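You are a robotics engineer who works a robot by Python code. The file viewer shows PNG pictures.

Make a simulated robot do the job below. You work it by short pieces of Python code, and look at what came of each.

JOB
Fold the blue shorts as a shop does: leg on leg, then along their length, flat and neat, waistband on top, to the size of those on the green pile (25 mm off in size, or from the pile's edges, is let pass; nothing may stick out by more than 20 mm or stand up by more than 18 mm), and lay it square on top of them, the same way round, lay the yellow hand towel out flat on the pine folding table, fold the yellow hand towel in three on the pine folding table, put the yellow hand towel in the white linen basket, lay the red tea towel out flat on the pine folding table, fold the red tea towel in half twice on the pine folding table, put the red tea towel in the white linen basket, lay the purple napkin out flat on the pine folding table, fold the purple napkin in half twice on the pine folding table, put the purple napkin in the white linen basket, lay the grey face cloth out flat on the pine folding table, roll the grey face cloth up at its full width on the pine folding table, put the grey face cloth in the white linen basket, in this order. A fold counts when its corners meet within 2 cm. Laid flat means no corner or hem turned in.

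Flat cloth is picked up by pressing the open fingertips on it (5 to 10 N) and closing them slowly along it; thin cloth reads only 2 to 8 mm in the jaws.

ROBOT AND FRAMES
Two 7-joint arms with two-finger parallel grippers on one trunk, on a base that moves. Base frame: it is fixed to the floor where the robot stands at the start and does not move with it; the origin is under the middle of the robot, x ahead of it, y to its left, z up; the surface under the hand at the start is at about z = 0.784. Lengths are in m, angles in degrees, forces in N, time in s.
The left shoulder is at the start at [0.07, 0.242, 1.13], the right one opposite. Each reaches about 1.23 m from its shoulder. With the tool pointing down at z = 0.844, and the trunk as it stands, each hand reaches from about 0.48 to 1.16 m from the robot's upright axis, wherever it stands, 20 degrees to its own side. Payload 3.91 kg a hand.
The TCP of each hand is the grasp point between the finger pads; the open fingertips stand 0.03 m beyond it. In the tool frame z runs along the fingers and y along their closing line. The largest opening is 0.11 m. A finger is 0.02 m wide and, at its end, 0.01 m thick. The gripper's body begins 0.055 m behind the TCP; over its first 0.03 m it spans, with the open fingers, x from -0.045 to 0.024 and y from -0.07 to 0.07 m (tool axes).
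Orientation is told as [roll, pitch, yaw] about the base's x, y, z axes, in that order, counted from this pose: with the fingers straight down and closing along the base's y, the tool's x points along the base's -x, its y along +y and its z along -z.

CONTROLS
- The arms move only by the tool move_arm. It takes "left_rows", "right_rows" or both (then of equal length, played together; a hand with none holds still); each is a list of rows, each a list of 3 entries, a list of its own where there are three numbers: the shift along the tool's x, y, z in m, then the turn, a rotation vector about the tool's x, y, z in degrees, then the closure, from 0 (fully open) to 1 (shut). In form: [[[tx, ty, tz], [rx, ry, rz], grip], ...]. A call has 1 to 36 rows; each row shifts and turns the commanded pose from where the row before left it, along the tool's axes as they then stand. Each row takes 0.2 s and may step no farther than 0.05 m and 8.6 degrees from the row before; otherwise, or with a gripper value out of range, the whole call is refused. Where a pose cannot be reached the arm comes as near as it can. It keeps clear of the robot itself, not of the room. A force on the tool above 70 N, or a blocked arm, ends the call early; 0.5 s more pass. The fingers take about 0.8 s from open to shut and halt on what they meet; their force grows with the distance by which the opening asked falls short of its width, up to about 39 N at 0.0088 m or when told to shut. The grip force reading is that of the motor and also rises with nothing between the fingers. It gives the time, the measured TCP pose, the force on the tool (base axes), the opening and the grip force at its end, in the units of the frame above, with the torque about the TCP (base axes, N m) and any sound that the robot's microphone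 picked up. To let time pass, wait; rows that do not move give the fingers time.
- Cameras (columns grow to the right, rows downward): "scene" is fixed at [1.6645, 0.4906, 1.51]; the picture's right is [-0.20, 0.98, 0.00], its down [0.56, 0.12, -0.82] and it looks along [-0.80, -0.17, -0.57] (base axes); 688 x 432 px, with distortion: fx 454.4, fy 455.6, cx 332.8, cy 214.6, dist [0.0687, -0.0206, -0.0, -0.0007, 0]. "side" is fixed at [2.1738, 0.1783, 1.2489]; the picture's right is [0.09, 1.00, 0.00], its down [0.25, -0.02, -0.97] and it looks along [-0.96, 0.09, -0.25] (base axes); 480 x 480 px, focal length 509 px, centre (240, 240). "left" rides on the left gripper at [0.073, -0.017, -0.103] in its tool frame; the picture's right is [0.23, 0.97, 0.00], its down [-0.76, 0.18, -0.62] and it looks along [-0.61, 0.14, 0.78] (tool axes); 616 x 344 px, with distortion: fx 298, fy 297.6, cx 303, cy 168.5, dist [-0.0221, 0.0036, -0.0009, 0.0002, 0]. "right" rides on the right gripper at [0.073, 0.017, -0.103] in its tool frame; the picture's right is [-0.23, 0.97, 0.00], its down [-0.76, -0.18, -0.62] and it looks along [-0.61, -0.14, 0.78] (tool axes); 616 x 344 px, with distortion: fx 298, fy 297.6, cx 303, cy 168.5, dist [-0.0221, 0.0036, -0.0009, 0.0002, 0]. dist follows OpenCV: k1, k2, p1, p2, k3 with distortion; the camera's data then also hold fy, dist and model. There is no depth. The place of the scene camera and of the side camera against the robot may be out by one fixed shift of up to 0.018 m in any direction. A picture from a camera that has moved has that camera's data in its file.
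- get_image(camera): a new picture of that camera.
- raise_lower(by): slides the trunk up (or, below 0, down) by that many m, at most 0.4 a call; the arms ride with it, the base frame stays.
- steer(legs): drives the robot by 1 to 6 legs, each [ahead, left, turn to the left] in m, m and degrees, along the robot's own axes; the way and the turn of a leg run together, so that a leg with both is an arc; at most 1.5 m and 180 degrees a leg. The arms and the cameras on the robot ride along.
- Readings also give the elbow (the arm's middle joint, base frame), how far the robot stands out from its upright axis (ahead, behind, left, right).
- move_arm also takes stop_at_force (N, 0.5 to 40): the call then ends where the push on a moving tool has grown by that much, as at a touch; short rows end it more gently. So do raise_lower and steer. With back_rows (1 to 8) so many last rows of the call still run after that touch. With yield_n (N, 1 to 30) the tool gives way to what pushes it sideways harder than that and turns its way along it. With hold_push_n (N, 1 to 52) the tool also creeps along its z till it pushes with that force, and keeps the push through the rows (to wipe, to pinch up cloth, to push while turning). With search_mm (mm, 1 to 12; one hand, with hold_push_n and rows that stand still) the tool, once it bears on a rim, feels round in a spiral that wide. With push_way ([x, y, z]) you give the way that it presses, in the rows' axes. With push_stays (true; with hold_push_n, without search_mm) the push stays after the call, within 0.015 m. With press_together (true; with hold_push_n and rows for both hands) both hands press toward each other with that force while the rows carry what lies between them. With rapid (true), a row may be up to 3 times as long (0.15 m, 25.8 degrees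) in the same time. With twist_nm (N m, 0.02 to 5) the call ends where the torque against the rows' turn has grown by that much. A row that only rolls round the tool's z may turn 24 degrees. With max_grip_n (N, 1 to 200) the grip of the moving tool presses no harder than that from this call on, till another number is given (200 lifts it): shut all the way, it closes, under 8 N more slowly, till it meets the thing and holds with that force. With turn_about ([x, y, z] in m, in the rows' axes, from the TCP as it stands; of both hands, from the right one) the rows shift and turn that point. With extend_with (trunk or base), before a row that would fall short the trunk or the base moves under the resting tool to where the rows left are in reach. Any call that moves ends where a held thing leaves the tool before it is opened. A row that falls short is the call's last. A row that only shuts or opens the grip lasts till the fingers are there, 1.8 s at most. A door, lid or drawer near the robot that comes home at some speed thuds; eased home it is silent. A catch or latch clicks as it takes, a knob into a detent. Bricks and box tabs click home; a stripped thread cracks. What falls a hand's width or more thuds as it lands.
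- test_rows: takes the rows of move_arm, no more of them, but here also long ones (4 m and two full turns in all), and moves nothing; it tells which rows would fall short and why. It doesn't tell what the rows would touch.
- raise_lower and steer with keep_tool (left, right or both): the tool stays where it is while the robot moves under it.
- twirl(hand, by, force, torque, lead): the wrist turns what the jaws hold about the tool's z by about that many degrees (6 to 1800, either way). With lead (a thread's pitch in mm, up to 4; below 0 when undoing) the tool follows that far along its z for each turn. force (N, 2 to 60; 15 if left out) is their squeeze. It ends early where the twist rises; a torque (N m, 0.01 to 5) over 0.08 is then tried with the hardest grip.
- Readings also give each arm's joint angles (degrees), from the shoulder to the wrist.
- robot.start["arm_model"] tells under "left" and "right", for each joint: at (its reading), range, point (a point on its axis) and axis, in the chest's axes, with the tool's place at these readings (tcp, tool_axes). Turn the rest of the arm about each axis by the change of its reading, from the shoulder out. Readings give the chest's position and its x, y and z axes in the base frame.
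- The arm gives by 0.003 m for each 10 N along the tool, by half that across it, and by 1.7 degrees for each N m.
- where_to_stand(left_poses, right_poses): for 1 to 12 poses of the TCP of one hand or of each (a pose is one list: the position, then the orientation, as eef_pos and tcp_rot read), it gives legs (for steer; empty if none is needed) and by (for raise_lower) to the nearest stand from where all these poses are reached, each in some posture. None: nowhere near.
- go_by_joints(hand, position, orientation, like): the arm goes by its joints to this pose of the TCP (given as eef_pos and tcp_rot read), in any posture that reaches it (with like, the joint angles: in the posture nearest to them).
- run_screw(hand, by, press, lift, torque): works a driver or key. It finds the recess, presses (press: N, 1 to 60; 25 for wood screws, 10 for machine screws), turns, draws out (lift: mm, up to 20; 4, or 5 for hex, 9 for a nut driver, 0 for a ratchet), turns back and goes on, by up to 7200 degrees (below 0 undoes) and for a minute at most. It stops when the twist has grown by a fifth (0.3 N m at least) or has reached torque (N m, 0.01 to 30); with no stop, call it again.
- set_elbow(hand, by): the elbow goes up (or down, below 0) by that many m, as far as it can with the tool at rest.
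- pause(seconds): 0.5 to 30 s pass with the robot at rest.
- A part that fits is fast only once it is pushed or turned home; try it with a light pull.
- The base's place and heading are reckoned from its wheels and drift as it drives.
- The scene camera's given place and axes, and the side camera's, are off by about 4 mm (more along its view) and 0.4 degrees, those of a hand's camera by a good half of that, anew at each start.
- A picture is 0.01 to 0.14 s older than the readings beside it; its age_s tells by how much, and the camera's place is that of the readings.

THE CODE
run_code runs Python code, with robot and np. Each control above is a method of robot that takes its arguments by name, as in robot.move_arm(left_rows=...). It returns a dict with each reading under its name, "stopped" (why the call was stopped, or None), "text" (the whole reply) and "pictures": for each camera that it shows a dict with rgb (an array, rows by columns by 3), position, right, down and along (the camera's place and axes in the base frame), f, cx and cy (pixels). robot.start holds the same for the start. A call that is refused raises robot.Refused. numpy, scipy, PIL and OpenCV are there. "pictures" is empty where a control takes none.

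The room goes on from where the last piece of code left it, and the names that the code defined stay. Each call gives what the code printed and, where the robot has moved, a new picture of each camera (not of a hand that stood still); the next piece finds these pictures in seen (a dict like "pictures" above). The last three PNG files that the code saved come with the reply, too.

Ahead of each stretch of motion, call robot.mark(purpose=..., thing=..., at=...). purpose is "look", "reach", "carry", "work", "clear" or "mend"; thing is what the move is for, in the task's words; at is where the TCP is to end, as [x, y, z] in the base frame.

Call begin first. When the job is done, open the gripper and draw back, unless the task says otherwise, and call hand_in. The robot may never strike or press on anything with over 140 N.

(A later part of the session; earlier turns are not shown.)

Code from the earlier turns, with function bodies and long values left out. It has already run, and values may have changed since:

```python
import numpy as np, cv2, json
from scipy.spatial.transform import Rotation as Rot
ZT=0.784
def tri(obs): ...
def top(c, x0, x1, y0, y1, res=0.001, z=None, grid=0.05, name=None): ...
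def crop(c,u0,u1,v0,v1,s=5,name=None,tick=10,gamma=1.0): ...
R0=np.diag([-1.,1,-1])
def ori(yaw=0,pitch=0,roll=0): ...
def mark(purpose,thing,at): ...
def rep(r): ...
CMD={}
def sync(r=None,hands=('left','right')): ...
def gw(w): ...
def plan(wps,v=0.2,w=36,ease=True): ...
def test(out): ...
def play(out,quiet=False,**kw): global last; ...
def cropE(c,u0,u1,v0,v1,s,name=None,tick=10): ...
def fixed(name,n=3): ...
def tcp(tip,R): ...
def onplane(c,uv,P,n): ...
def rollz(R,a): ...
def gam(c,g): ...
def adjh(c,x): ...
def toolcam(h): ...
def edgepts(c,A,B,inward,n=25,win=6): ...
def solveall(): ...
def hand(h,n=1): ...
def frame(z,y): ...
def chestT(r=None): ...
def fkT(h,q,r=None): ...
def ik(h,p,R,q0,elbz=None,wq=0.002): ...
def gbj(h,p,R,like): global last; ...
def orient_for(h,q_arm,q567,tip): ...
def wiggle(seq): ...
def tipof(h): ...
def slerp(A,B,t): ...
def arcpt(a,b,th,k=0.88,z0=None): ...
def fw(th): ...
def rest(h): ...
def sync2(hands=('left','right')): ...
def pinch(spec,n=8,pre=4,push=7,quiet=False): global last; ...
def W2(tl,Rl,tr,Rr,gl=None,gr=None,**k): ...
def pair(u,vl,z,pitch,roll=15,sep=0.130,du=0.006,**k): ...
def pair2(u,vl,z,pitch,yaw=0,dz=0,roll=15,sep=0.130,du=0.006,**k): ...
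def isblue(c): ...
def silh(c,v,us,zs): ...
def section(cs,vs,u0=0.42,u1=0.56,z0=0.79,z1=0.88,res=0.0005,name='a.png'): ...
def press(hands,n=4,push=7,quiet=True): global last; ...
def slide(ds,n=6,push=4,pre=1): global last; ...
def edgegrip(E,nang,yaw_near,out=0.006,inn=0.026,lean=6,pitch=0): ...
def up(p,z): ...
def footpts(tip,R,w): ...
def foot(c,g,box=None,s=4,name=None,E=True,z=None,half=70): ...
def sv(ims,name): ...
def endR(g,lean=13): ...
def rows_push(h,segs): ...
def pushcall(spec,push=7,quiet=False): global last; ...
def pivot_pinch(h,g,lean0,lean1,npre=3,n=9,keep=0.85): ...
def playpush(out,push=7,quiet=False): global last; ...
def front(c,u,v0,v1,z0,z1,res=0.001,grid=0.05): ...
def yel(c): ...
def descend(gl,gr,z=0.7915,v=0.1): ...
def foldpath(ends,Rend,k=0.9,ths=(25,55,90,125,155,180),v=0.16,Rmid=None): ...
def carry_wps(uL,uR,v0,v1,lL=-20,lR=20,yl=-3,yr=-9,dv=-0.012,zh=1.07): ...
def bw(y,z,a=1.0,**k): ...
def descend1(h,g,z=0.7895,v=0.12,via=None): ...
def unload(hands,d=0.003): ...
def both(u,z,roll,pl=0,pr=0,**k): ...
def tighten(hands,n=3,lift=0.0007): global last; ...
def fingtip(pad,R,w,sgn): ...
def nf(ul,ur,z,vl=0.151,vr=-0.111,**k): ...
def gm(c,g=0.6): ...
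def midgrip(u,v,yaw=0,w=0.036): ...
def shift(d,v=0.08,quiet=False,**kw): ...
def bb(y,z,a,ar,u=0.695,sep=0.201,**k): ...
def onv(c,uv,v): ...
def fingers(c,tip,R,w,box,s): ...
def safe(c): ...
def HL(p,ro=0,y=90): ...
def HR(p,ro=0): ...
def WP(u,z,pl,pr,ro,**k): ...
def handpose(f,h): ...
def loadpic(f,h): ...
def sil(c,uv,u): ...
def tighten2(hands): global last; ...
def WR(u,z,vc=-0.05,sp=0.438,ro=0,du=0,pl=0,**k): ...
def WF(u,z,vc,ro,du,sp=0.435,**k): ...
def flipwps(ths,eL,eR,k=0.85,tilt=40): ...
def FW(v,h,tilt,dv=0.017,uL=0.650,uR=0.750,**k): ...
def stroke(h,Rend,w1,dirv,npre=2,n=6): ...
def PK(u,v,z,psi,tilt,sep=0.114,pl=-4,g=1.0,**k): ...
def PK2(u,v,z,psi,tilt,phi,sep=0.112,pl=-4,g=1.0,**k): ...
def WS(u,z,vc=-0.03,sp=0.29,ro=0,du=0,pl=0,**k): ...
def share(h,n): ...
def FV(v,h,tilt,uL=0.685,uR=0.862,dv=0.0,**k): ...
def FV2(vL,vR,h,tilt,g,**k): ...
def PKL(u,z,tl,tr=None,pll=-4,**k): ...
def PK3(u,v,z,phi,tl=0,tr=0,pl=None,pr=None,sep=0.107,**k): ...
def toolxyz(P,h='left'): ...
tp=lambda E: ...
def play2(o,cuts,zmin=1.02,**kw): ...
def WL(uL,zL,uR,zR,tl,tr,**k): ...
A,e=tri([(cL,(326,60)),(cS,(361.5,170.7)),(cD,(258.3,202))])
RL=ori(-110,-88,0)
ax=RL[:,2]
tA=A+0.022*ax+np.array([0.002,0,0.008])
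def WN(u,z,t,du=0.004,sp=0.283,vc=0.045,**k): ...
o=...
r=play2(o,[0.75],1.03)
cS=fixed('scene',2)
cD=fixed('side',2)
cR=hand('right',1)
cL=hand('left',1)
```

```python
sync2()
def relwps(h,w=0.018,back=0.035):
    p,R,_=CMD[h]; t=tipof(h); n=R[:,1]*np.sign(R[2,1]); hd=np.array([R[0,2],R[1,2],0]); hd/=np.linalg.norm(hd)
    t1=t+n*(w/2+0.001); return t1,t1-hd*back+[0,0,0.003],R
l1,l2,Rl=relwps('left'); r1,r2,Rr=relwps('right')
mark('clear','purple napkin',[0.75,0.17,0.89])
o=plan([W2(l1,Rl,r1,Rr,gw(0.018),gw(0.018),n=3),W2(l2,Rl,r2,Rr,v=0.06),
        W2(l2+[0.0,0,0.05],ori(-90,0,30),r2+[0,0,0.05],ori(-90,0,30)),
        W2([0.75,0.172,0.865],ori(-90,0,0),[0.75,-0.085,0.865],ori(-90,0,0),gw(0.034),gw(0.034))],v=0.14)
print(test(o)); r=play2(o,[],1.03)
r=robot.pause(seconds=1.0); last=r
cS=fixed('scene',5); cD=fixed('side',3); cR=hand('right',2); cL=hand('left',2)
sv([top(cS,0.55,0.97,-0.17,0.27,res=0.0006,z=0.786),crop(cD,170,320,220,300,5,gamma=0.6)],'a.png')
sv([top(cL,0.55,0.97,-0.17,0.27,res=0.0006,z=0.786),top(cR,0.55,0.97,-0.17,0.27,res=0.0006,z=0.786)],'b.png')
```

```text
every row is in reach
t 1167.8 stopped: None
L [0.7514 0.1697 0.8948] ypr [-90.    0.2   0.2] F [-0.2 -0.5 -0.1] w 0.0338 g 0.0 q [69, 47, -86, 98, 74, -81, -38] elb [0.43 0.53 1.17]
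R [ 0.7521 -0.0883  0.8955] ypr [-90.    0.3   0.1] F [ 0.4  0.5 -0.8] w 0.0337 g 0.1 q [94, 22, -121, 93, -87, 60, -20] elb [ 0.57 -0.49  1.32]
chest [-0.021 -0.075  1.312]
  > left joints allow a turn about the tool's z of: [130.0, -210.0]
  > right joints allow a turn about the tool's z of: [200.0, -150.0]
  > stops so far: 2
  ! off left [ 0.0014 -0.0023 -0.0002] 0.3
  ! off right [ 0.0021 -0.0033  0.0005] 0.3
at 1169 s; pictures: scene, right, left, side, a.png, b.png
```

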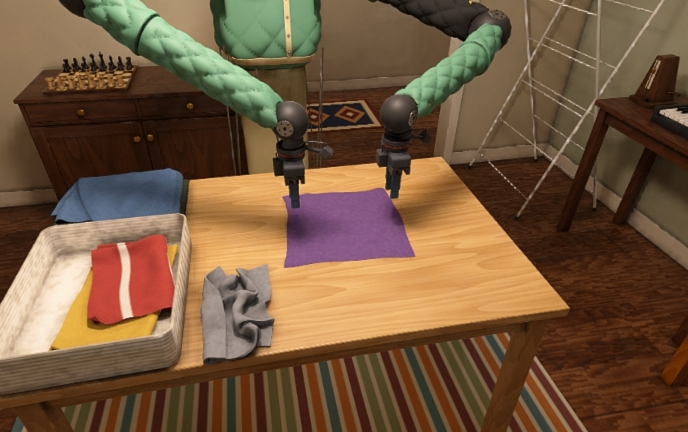

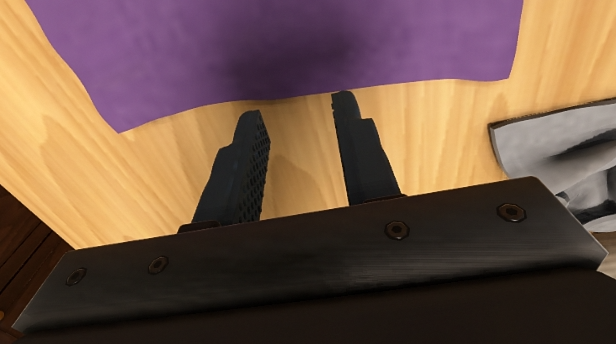

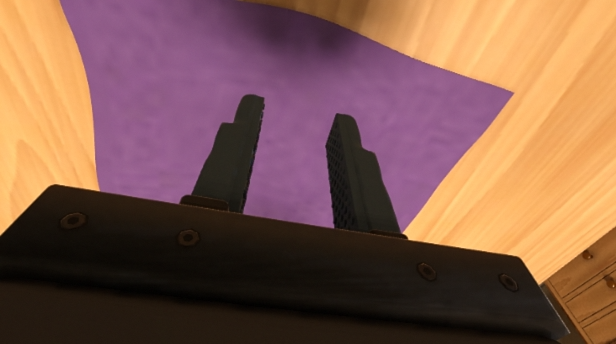

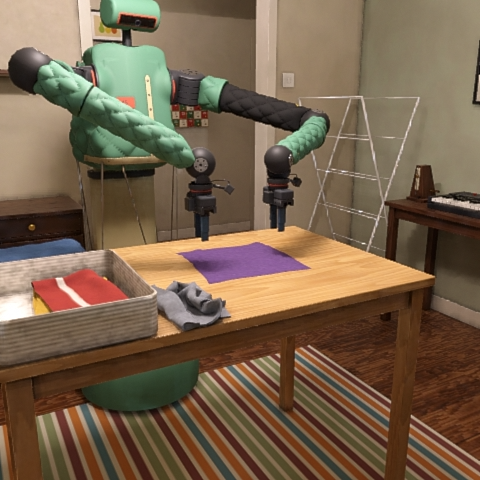

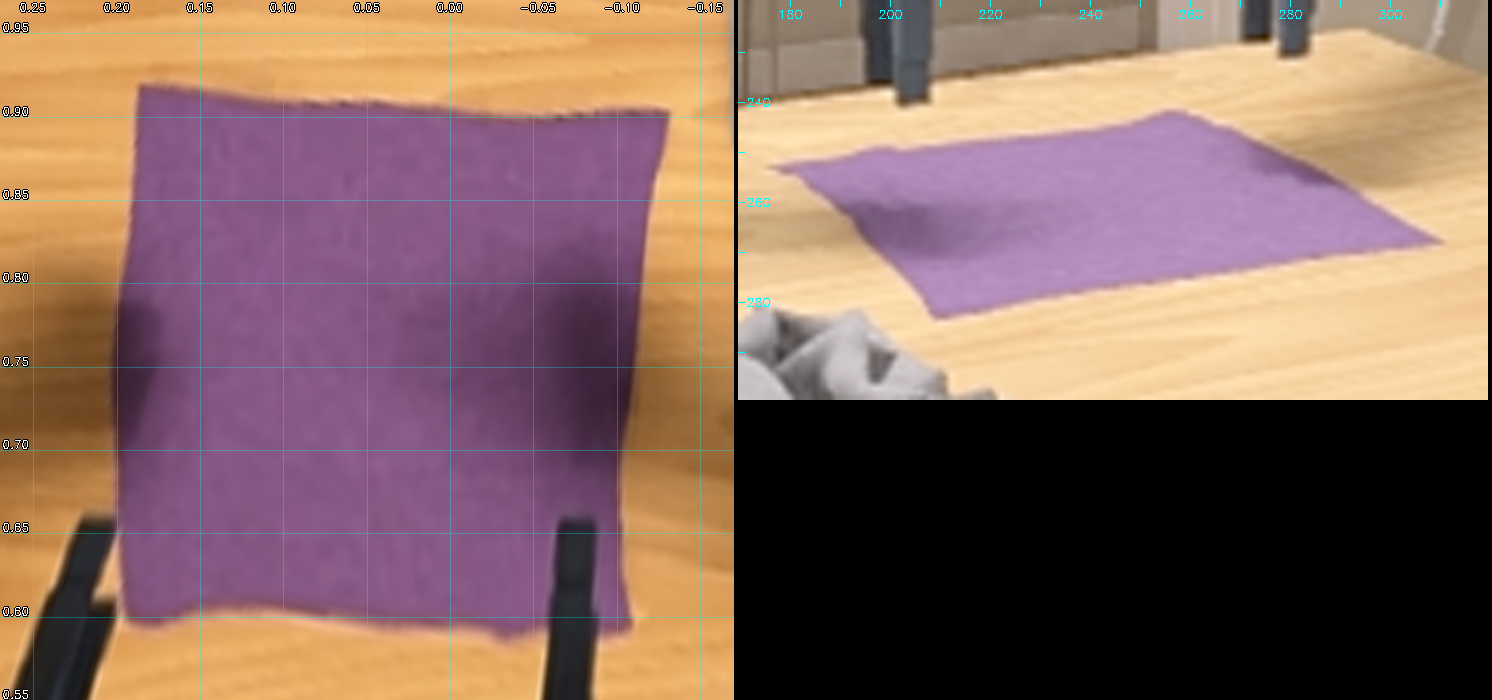

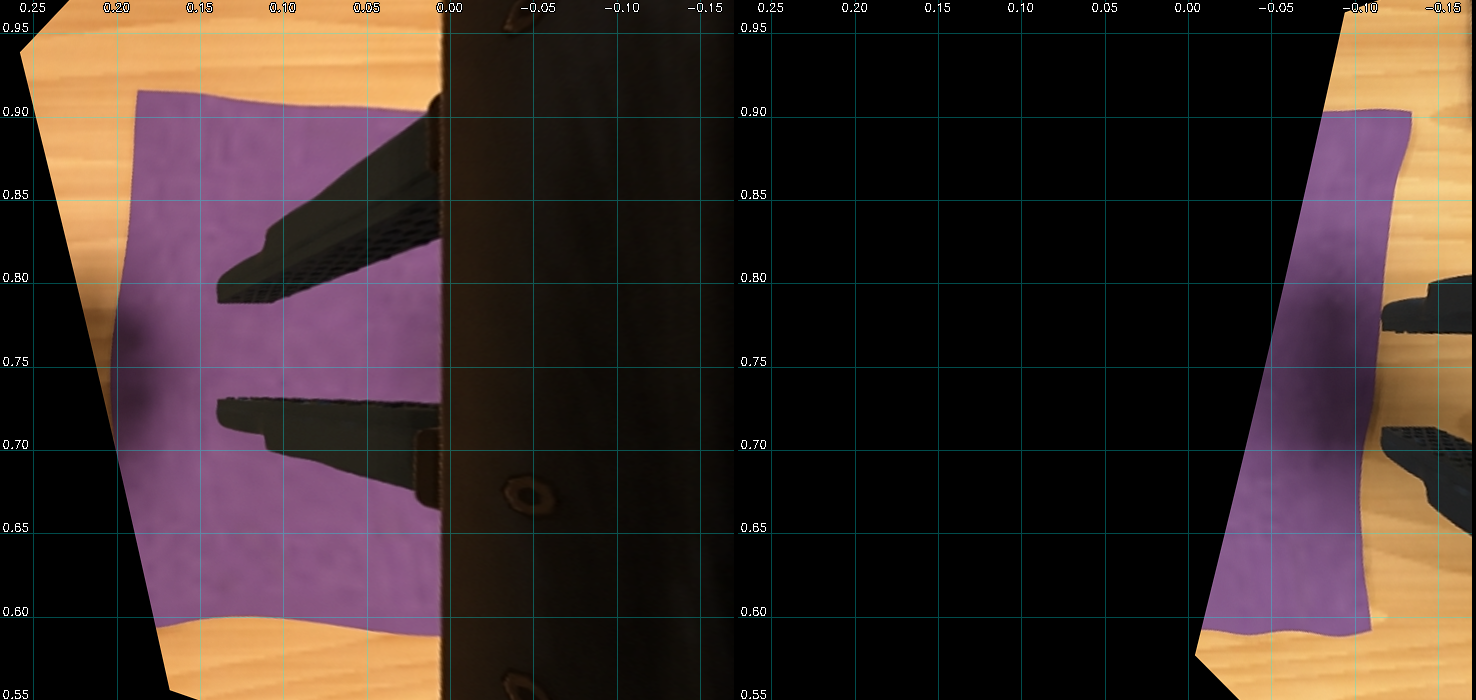

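```python
sync2()
Rm=ori(-92.3,0,0); pl=np.array([0.758,0.183,ZT]); pr=np.array([0.7468,-0.091,ZT])
mark('reach','purple napkin middle line',tcp(pr,Rm))
o=plan([W2(up(pl,0.805),Rm,up(pr,0.805),Rm,gw(0.034),gw(0.034)),W2(up(pl,0.7895),Rm,up(pr,0.7895),Rm,v=0.04)],v=0.12)
print(test(o)); r=play(o)
press(['left','right'],4,7)
nU=np.array([1.,0,0]); print(share('left',nU),share('right',nU))
for h in('left','right'):
    p,R=rest(h); print(h,(p+0.03*R[:,2]).round(4),Rot.from_matrix(R@R0.T).as_euler('ZYX',degrees=True).round(2))
```

```text
every row is in reach
t 1170.9 stopped: None
L [0.7577 0.1827 0.8177] ypr [-92.2   0.   -0.2] F [-1.  -0.3 -0.4] w 0.0338 g 0.0 q [64, 45, -87, 93, 71, -77, -43] elb [0.42 0.52 1.13]
R [ 0.7444 -0.0907  0.8206] ypr [-92.2  -0.3   0.2] F [ 0.1 -0.7 -0.1] w 0.0337 g 0.1 q [89, 20, -123, 90, -91, 57, -17] elb [ 0.57 -0.47  1.28]
chest [-0.021 -0.076  1.31 ]
  > left joints allow a turn about the tool's z of: [130.0, -220.0]
  > right joints allow a turn about the tool's z of: [190.0, -150.0]
  > stops so far: 2
  ! off right [-0.0024  0.0003  0.0011] 0.4
[('left', array([0.7578, 0.1822, 0.7862]), array([-0.7,  1. ,  7.1])), ('right', array([ 0.7447, -0.0905,  0.7856]), array([0.1, 0.7, 6.9]))]
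0.007375625627893316 -0.007957052582820473
left [0.757  0.1824 0.7857] [-9.206e+01  4.000e-02 -6.000e-02]
right [ 0.7432 -0.0906  0.7837] [-92.23  -0.25   0.12]
at 1172 s; pictures: scene, right, left, side
```

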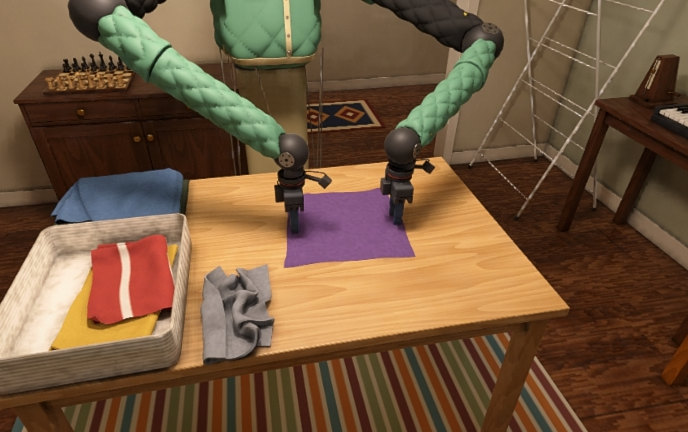

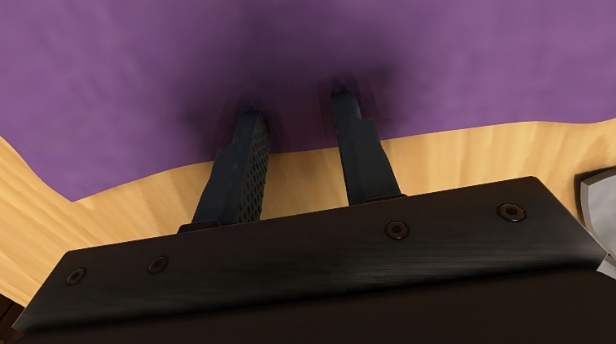

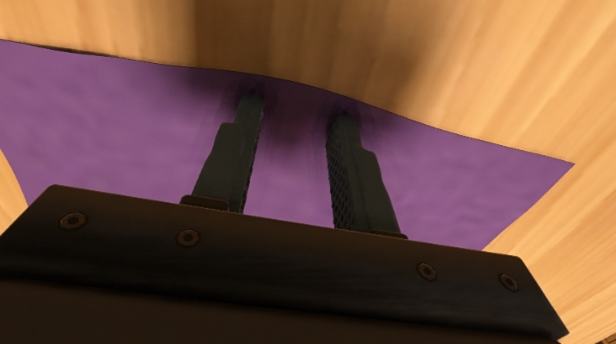

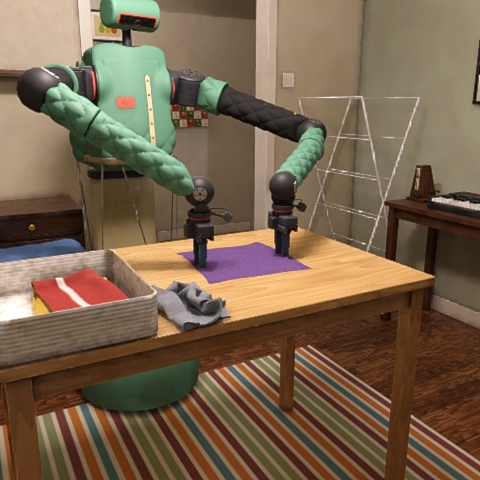

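```python
g0=gw(0.034); rows=[[[0,0,0],[0,0,0],float(g0+(1-g0)*(i+1)/9)] for i in range(9)]+[[[0,0,0],[0,0,0],1.0]]*4
mark('work','purple napkin middle line',tcp(pr,Rm))
r=robot.move_arm(left_rows=rows,right_rows=rows,hold_push_n=7,max_grip_n=10); last=r
CMD['left'][2]=CMD['right'][2]=1.0; sync(r); rep(r)
cS=fixed('scene',3); cR=hand('right',1); cL=hand('left',1)
sv([top(cS,0.55,0.97,-0.17,0.27,res=0.0006,z=0.786)],'a.png'); sv([cropE(cL,200,420,20,190,4),cropE(cR,200,420,20,190,4)],'b.png')
```

```text
t 1175.2 stopped: stopped in row 7 (right hand): the held thing left the tool; the commanded pose is now the measured one
L [0.7589 0.1826 0.815 ] ypr [-92.1   0.   -0.3] F [ 0.3 -0.3  1.7] w 0.0085 g 0.0 q [64, 45, -86, 92, 71, -76, -43] elb [0.42 0.52 1.13]
R [ 0.7447 -0.09    0.8159] ypr [-92.3  -0.4   0.2] F [-0.2  0.1 -0.2] w 0.0072 g 0.0 q [88, 20, -123, 89, -91, 57, -17] elb [ 0.58 -0.47  1.28]
chest [-0.02  -0.077  1.31 ]
  > left joints allow a turn about the tool's z of: [130.0, -220.0]
  > right joints allow a turn about the tool's z of: [190.0, -150.0]
  > stops so far: 2
  > stopped in row 7 (right hand): the held thing left the tool; the commanded pose is now the measured one
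at 1175 s; pictures: scene, right, left, side, a.png, b.png
```

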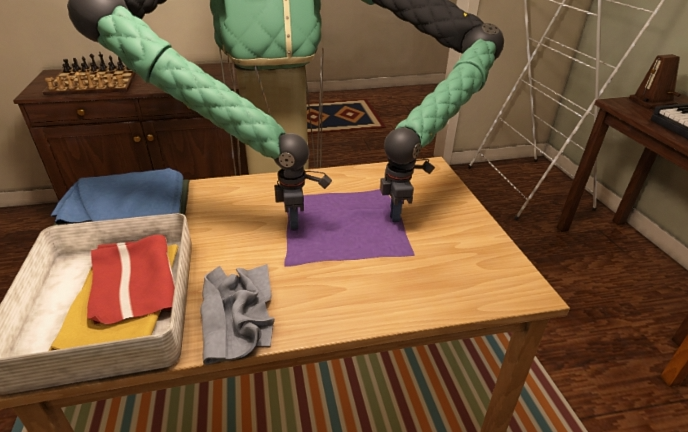

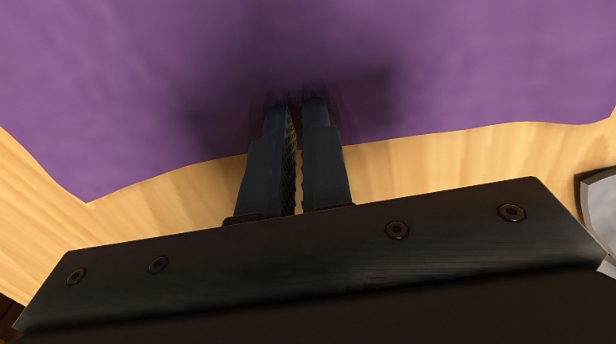

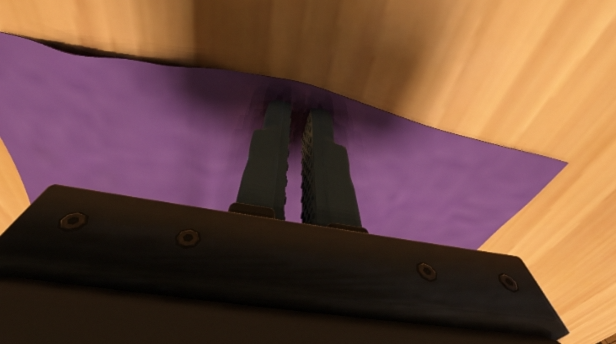

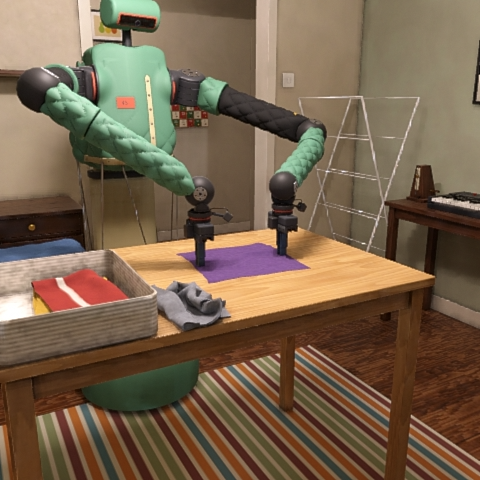

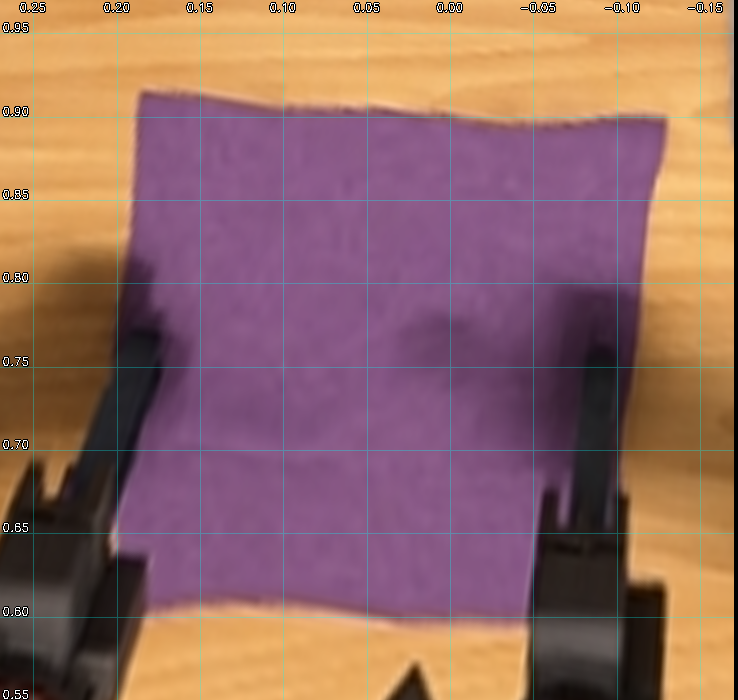

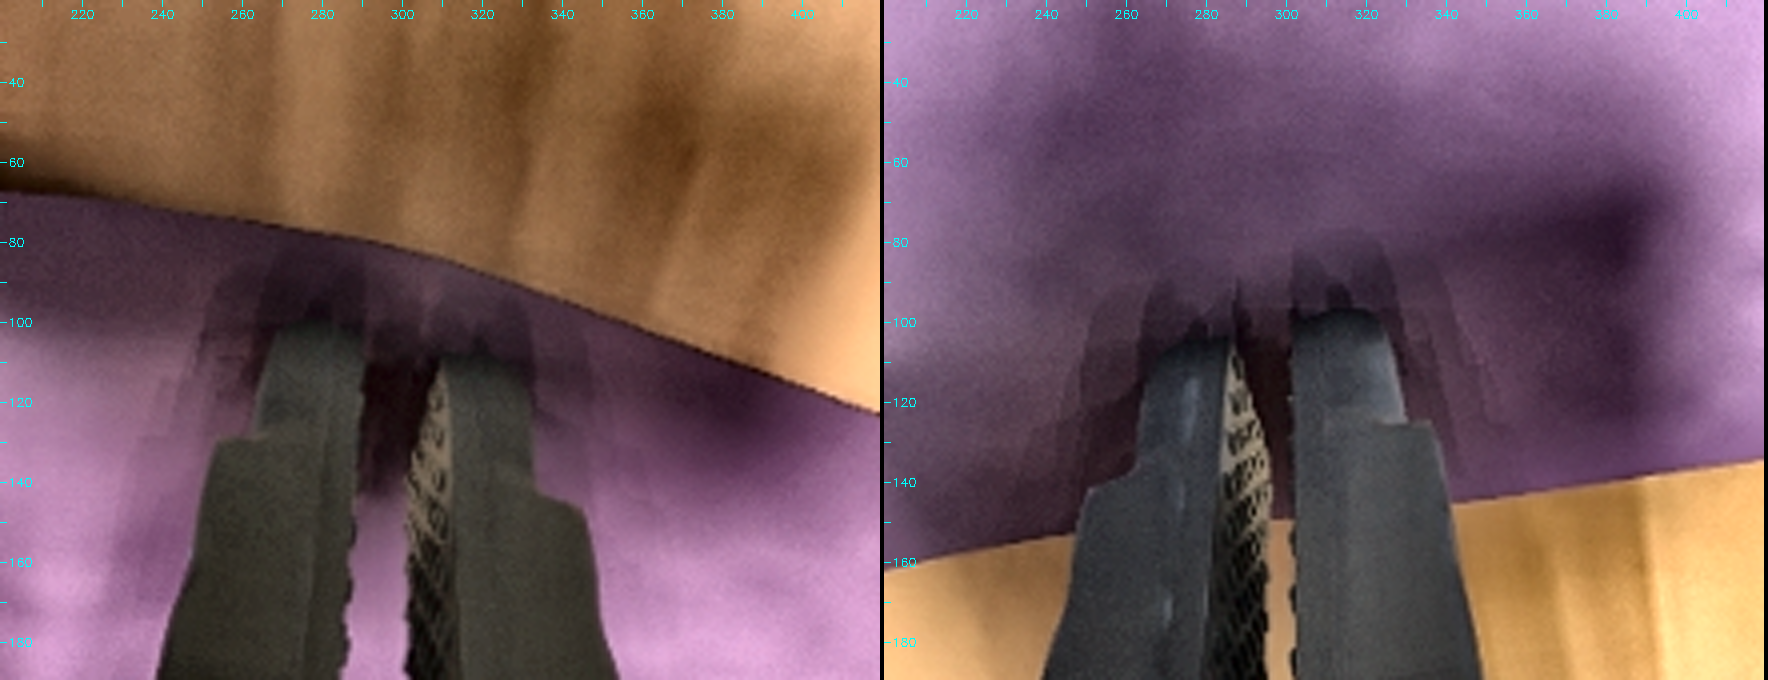

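```python
sync2()
mark('mend','purple napkin middle line',tcp(up(pr,0.80),Rm))
tl=tipof('left'); tr=tipof('right')
o=plan([W2(up(tl,0.797),Rm,up(tr,0.797),Rm,gw(0.012),gw(0.012),n=2),W2(up(pl,0.805)+[0,0.004,0],Rm,up(pr,0.805)+[0,-0.004,0],Rm,gw(0.07),gw(0.07),n=3)],v=0.05)
r=play(o,max_grip_n=200)
cS=fixed('scene',5); cR=hand('right',2); cL=hand('left',2); cD=fixed('side',3)
sv([top(cS,0.55,0.97,-0.17,0.27,res=0.0006,z=0.786),crop(cD,170,320,220,300,5,gamma=0.6)],'a.png')
sv([top(cL,0.55,0.97,-0.17,0.27,res=0.0006,z=0.786),top(cR,0.55,0.97,-0.17,0.27,res=0.0006,z=0.786)],'b.png')
```

```text
t 1176.7 stopped: None
L [0.7581 0.1879 0.8345] ypr [-92.5  -0.1   0.1] F [ 0.3 -0.3  0.2] w 0.0701 g 0.0 q [65, 46, -86, 94, 72, -78, -44] elb [0.42 0.53 1.14]
R [ 0.748  -0.095   0.8364] ypr [-92.3  -0.2   0.2] F [ 0.6  0.3 -0.2] w 0.0699 g 0.2 q [90, 21, -122, 90, -90, 58, -18] elb [ 0.57 -0.48  1.29]
chest [-0.02  -0.077  1.311]
  > left joints allow a turn about the tool's z of: [130.0, -220.0]
  > right joints allow a turn about the tool's z of: [190.0, -150.0]
  > stops so far: 2
at 1177 s; pictures: scene, right, left, side, a.png, b.png
```

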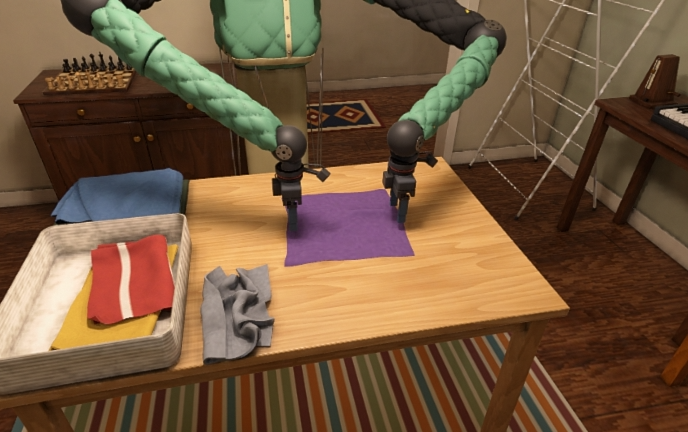

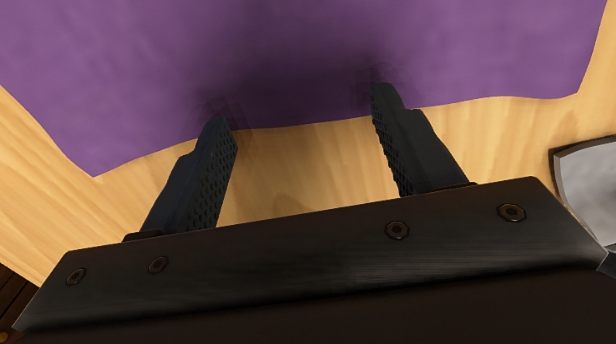

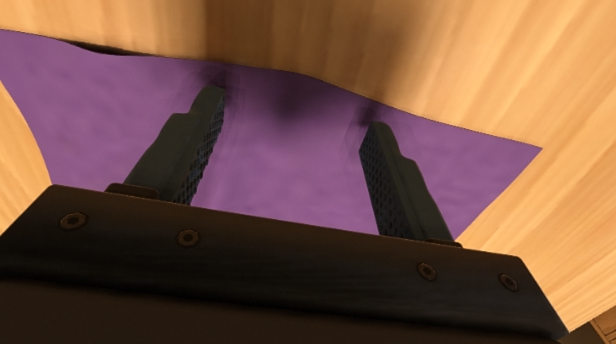

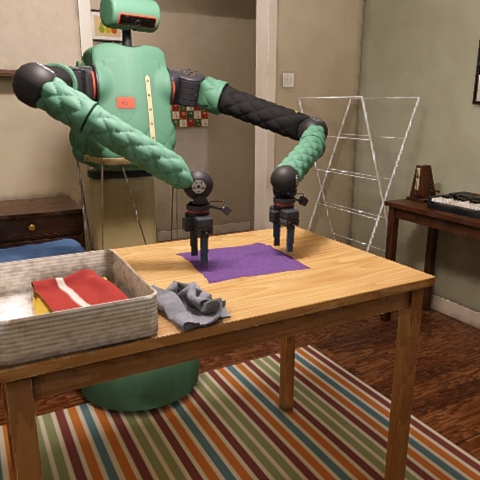

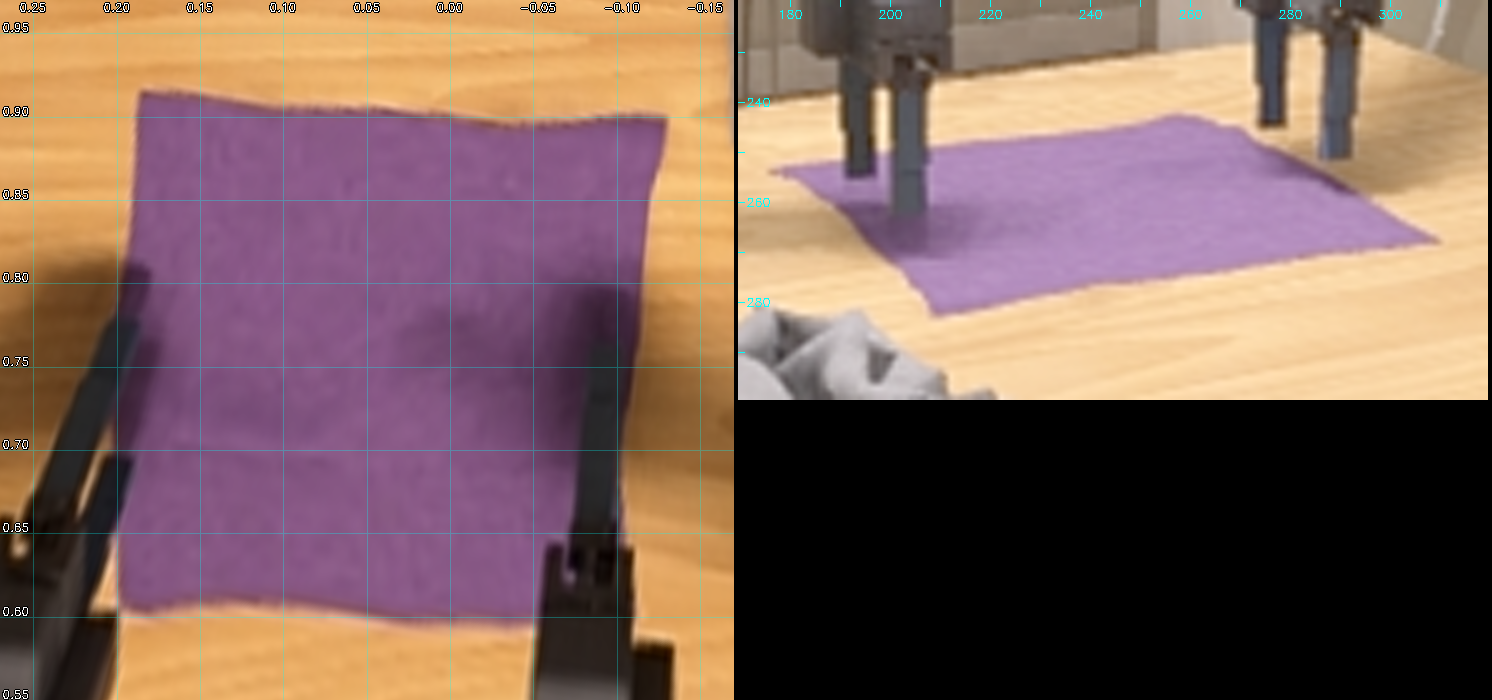

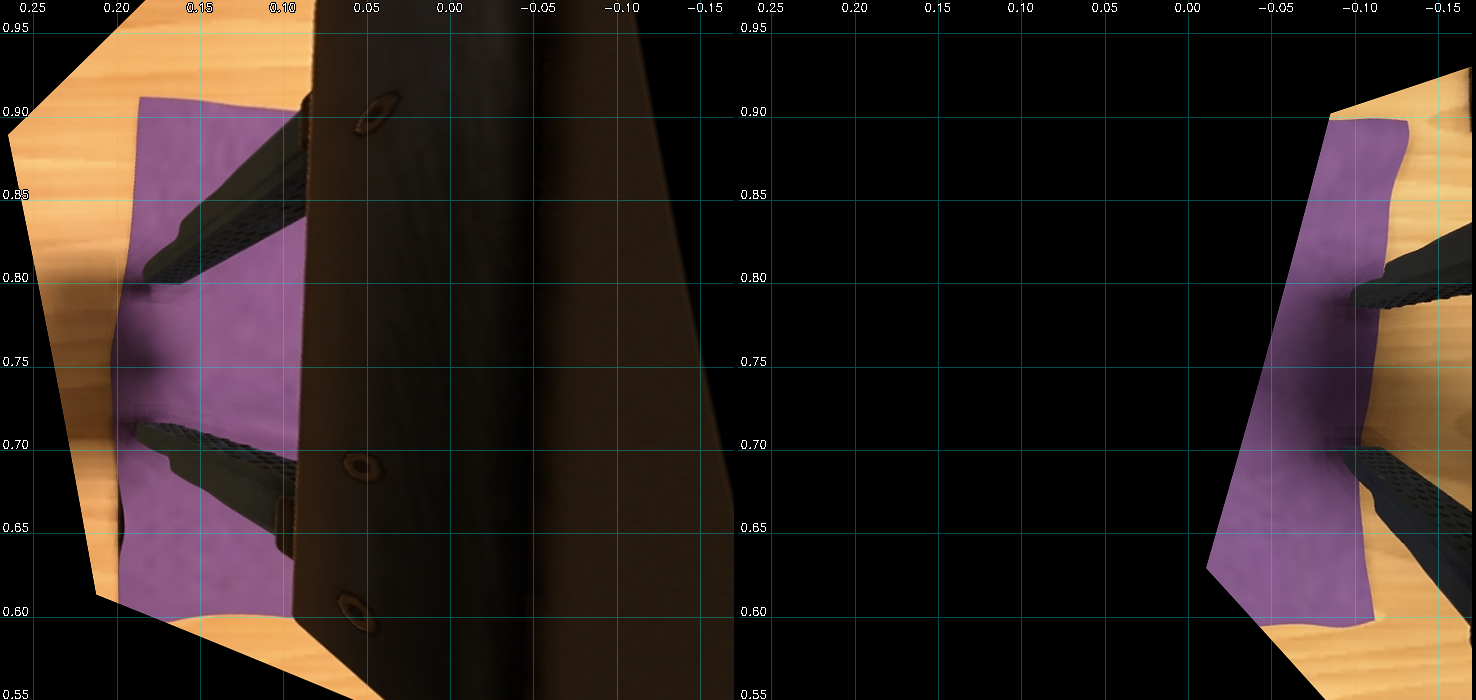

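```python
pl=np.array([0.7565,0.186,ZT]); pr=np.array([0.7468,-0.094,ZT])
mark('reach','purple napkin middle line',tcp(pr,Rm))
o=plan([W2(up(pl,0.7895),Rm,up(pr,0.7895),Rm,v=0.04)])
r=play(o,True)
press(['left','right'],4,9)
print(share('left',nU),share('right',nU))
g0=gw(0.07); rows=[[[0,0,0],[0,0,0],float(g0+(1-g0)*(i+1)/14)] for i in range(7)]
mark('work','purple napkin middle line',tcp(pr,Rm))
r=robot.move_arm(left_rows=rows,right_rows=rows,hold_push_n=9); last=r
CMD['left'][2]=CMD['right'][2]=rows[-1][2]; sync(r); rep(r)
cS=fixed('scene',2); cR=hand('right',1); cL=hand('left',1)
sv([top(cS,0.55,0.97,-0.17,0.27,res=0.0006,z=0.786)],'a.png'); sv([cropE(cL,200,420,20,190,4),cropE(cR,200,420,20,190,4)],'b.png')
```

```text
! off right [0.0021 0.0002 0.0014] 0.2
[('left', array([0.7569, 0.1878, 0.7858]), array([-0.5,  0.7,  9.9])), ('right', array([ 0.7487, -0.0953,  0.7853]), array([-2.4, -1.4, 13.1]))]
-0.0070295667643638995 -0.0020773616019056263
t 1184.2 stopped: None
L [0.7572 0.1877 0.8158] ypr [-92.1   0.1   0. ] F [0.4 0.9 8.6] w 0.0346 g 0.5 q [63, 45, -86, 92, 70, -77, -44] elb [0.42 0.52 1.13]
R [ 0.7485 -0.0949  0.8153] ypr [-92.    0.2   0.1] F [-0.6  0.4  7.8] w 0.0346 g 1.6 q [88, 20, -122, 89, -91, 57, -18] elb [ 0.57 -0.48  1.27]
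chest [-0.023 -0.075  1.311]
  > left joints allow a turn about the tool's z of: [130.0, -220.0]
  > right joints allow a turn about the tool's z of: [190.0, -150.0]
  > stops so far: 2
at 1184 s; pictures: scene, right, left, side, a.png, b.png
```

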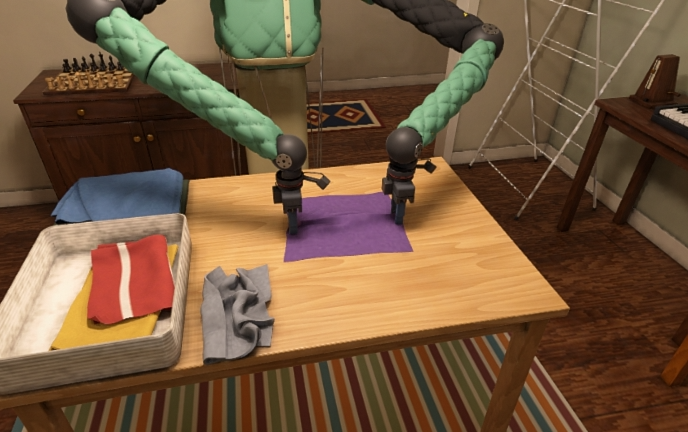

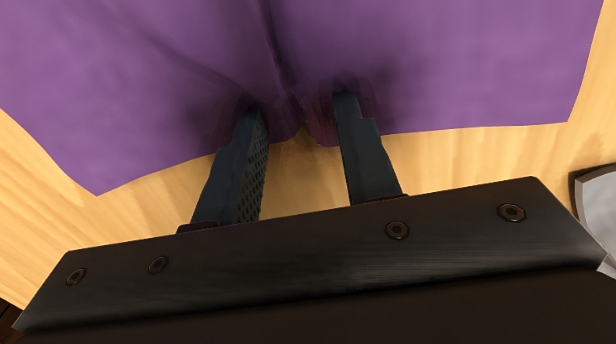

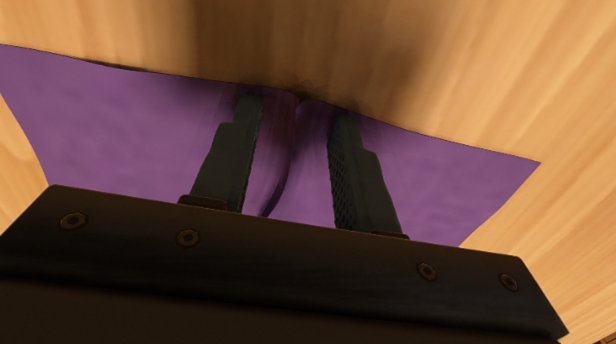

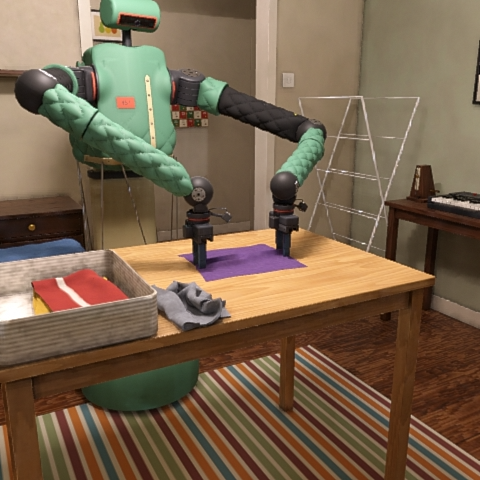

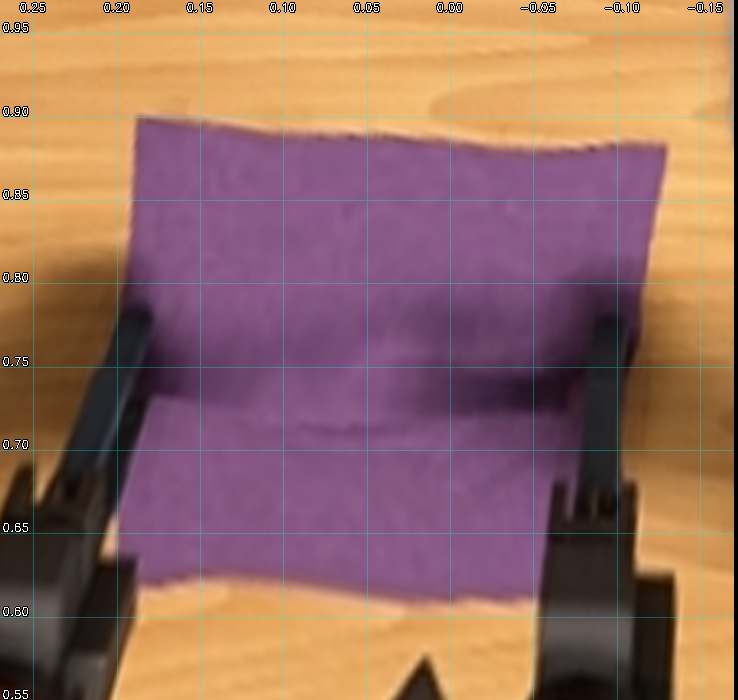

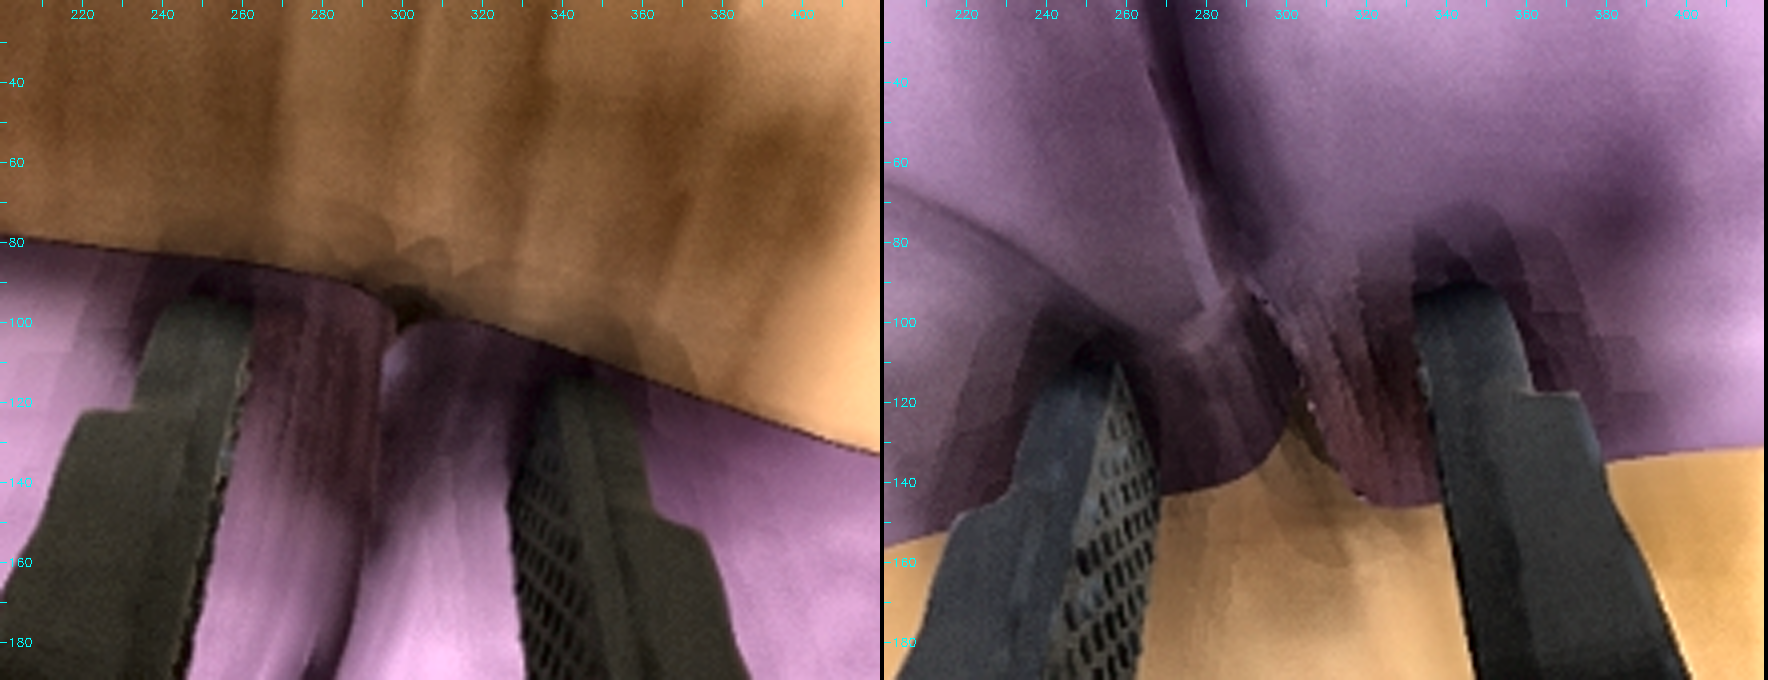

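```python
rows=[[[0,0,0],[0,0,0],float(g0+(1-g0)*(i+1)/14)] for i in range(7,14)]+[[[0,0,0],[0,0,0],1.0]]*2
r=robot.move_arm(left_rows=rows,right_rows=rows,hold_push_n=7); last=r
CMD['left'][2]=CMD['right'][2]=1.0; sync(r); rep(r)
cS=fixed('scene',2); cR=hand('right',1); cL=hand('left',1)
sv([top(cS,0.55,0.97,-0.17,0.27,res=0.0006,z=0.786)],'a.png'); sv([cropE(cL,200,420,20,190,4),cropE(cR,200,420,20,190,4)],'b.png')
```

```text
t 1187.6 stopped: None
L [0.7569 0.1878 0.8158] ypr [-92.2   0.3   0.1] F [0.3 0.2 4.3] w 0.0019 g 39.0 q [63, 45, -86, 93, 70, -77, -43] elb [0.42 0.52 1.13]
R [ 0.7486 -0.0951  0.8154] ypr [-92.4   0.1   0.1] F [0.3 0.6 7.6] w 0.0017 g 39.1 q [88, 20, -122, 89, -91, 57, -18] elb [ 0.57 -0.48  1.27]
chest [-0.022 -0.076  1.311]
  > left joints allow a turn about the tool's z of: [130.0, -220.0]
  > right joints allow a turn about the tool's z of: [190.0, -150.0]
  > stops so far: 2
at 1188 s; pictures: scene, right, left, side, a.png, b.png
```

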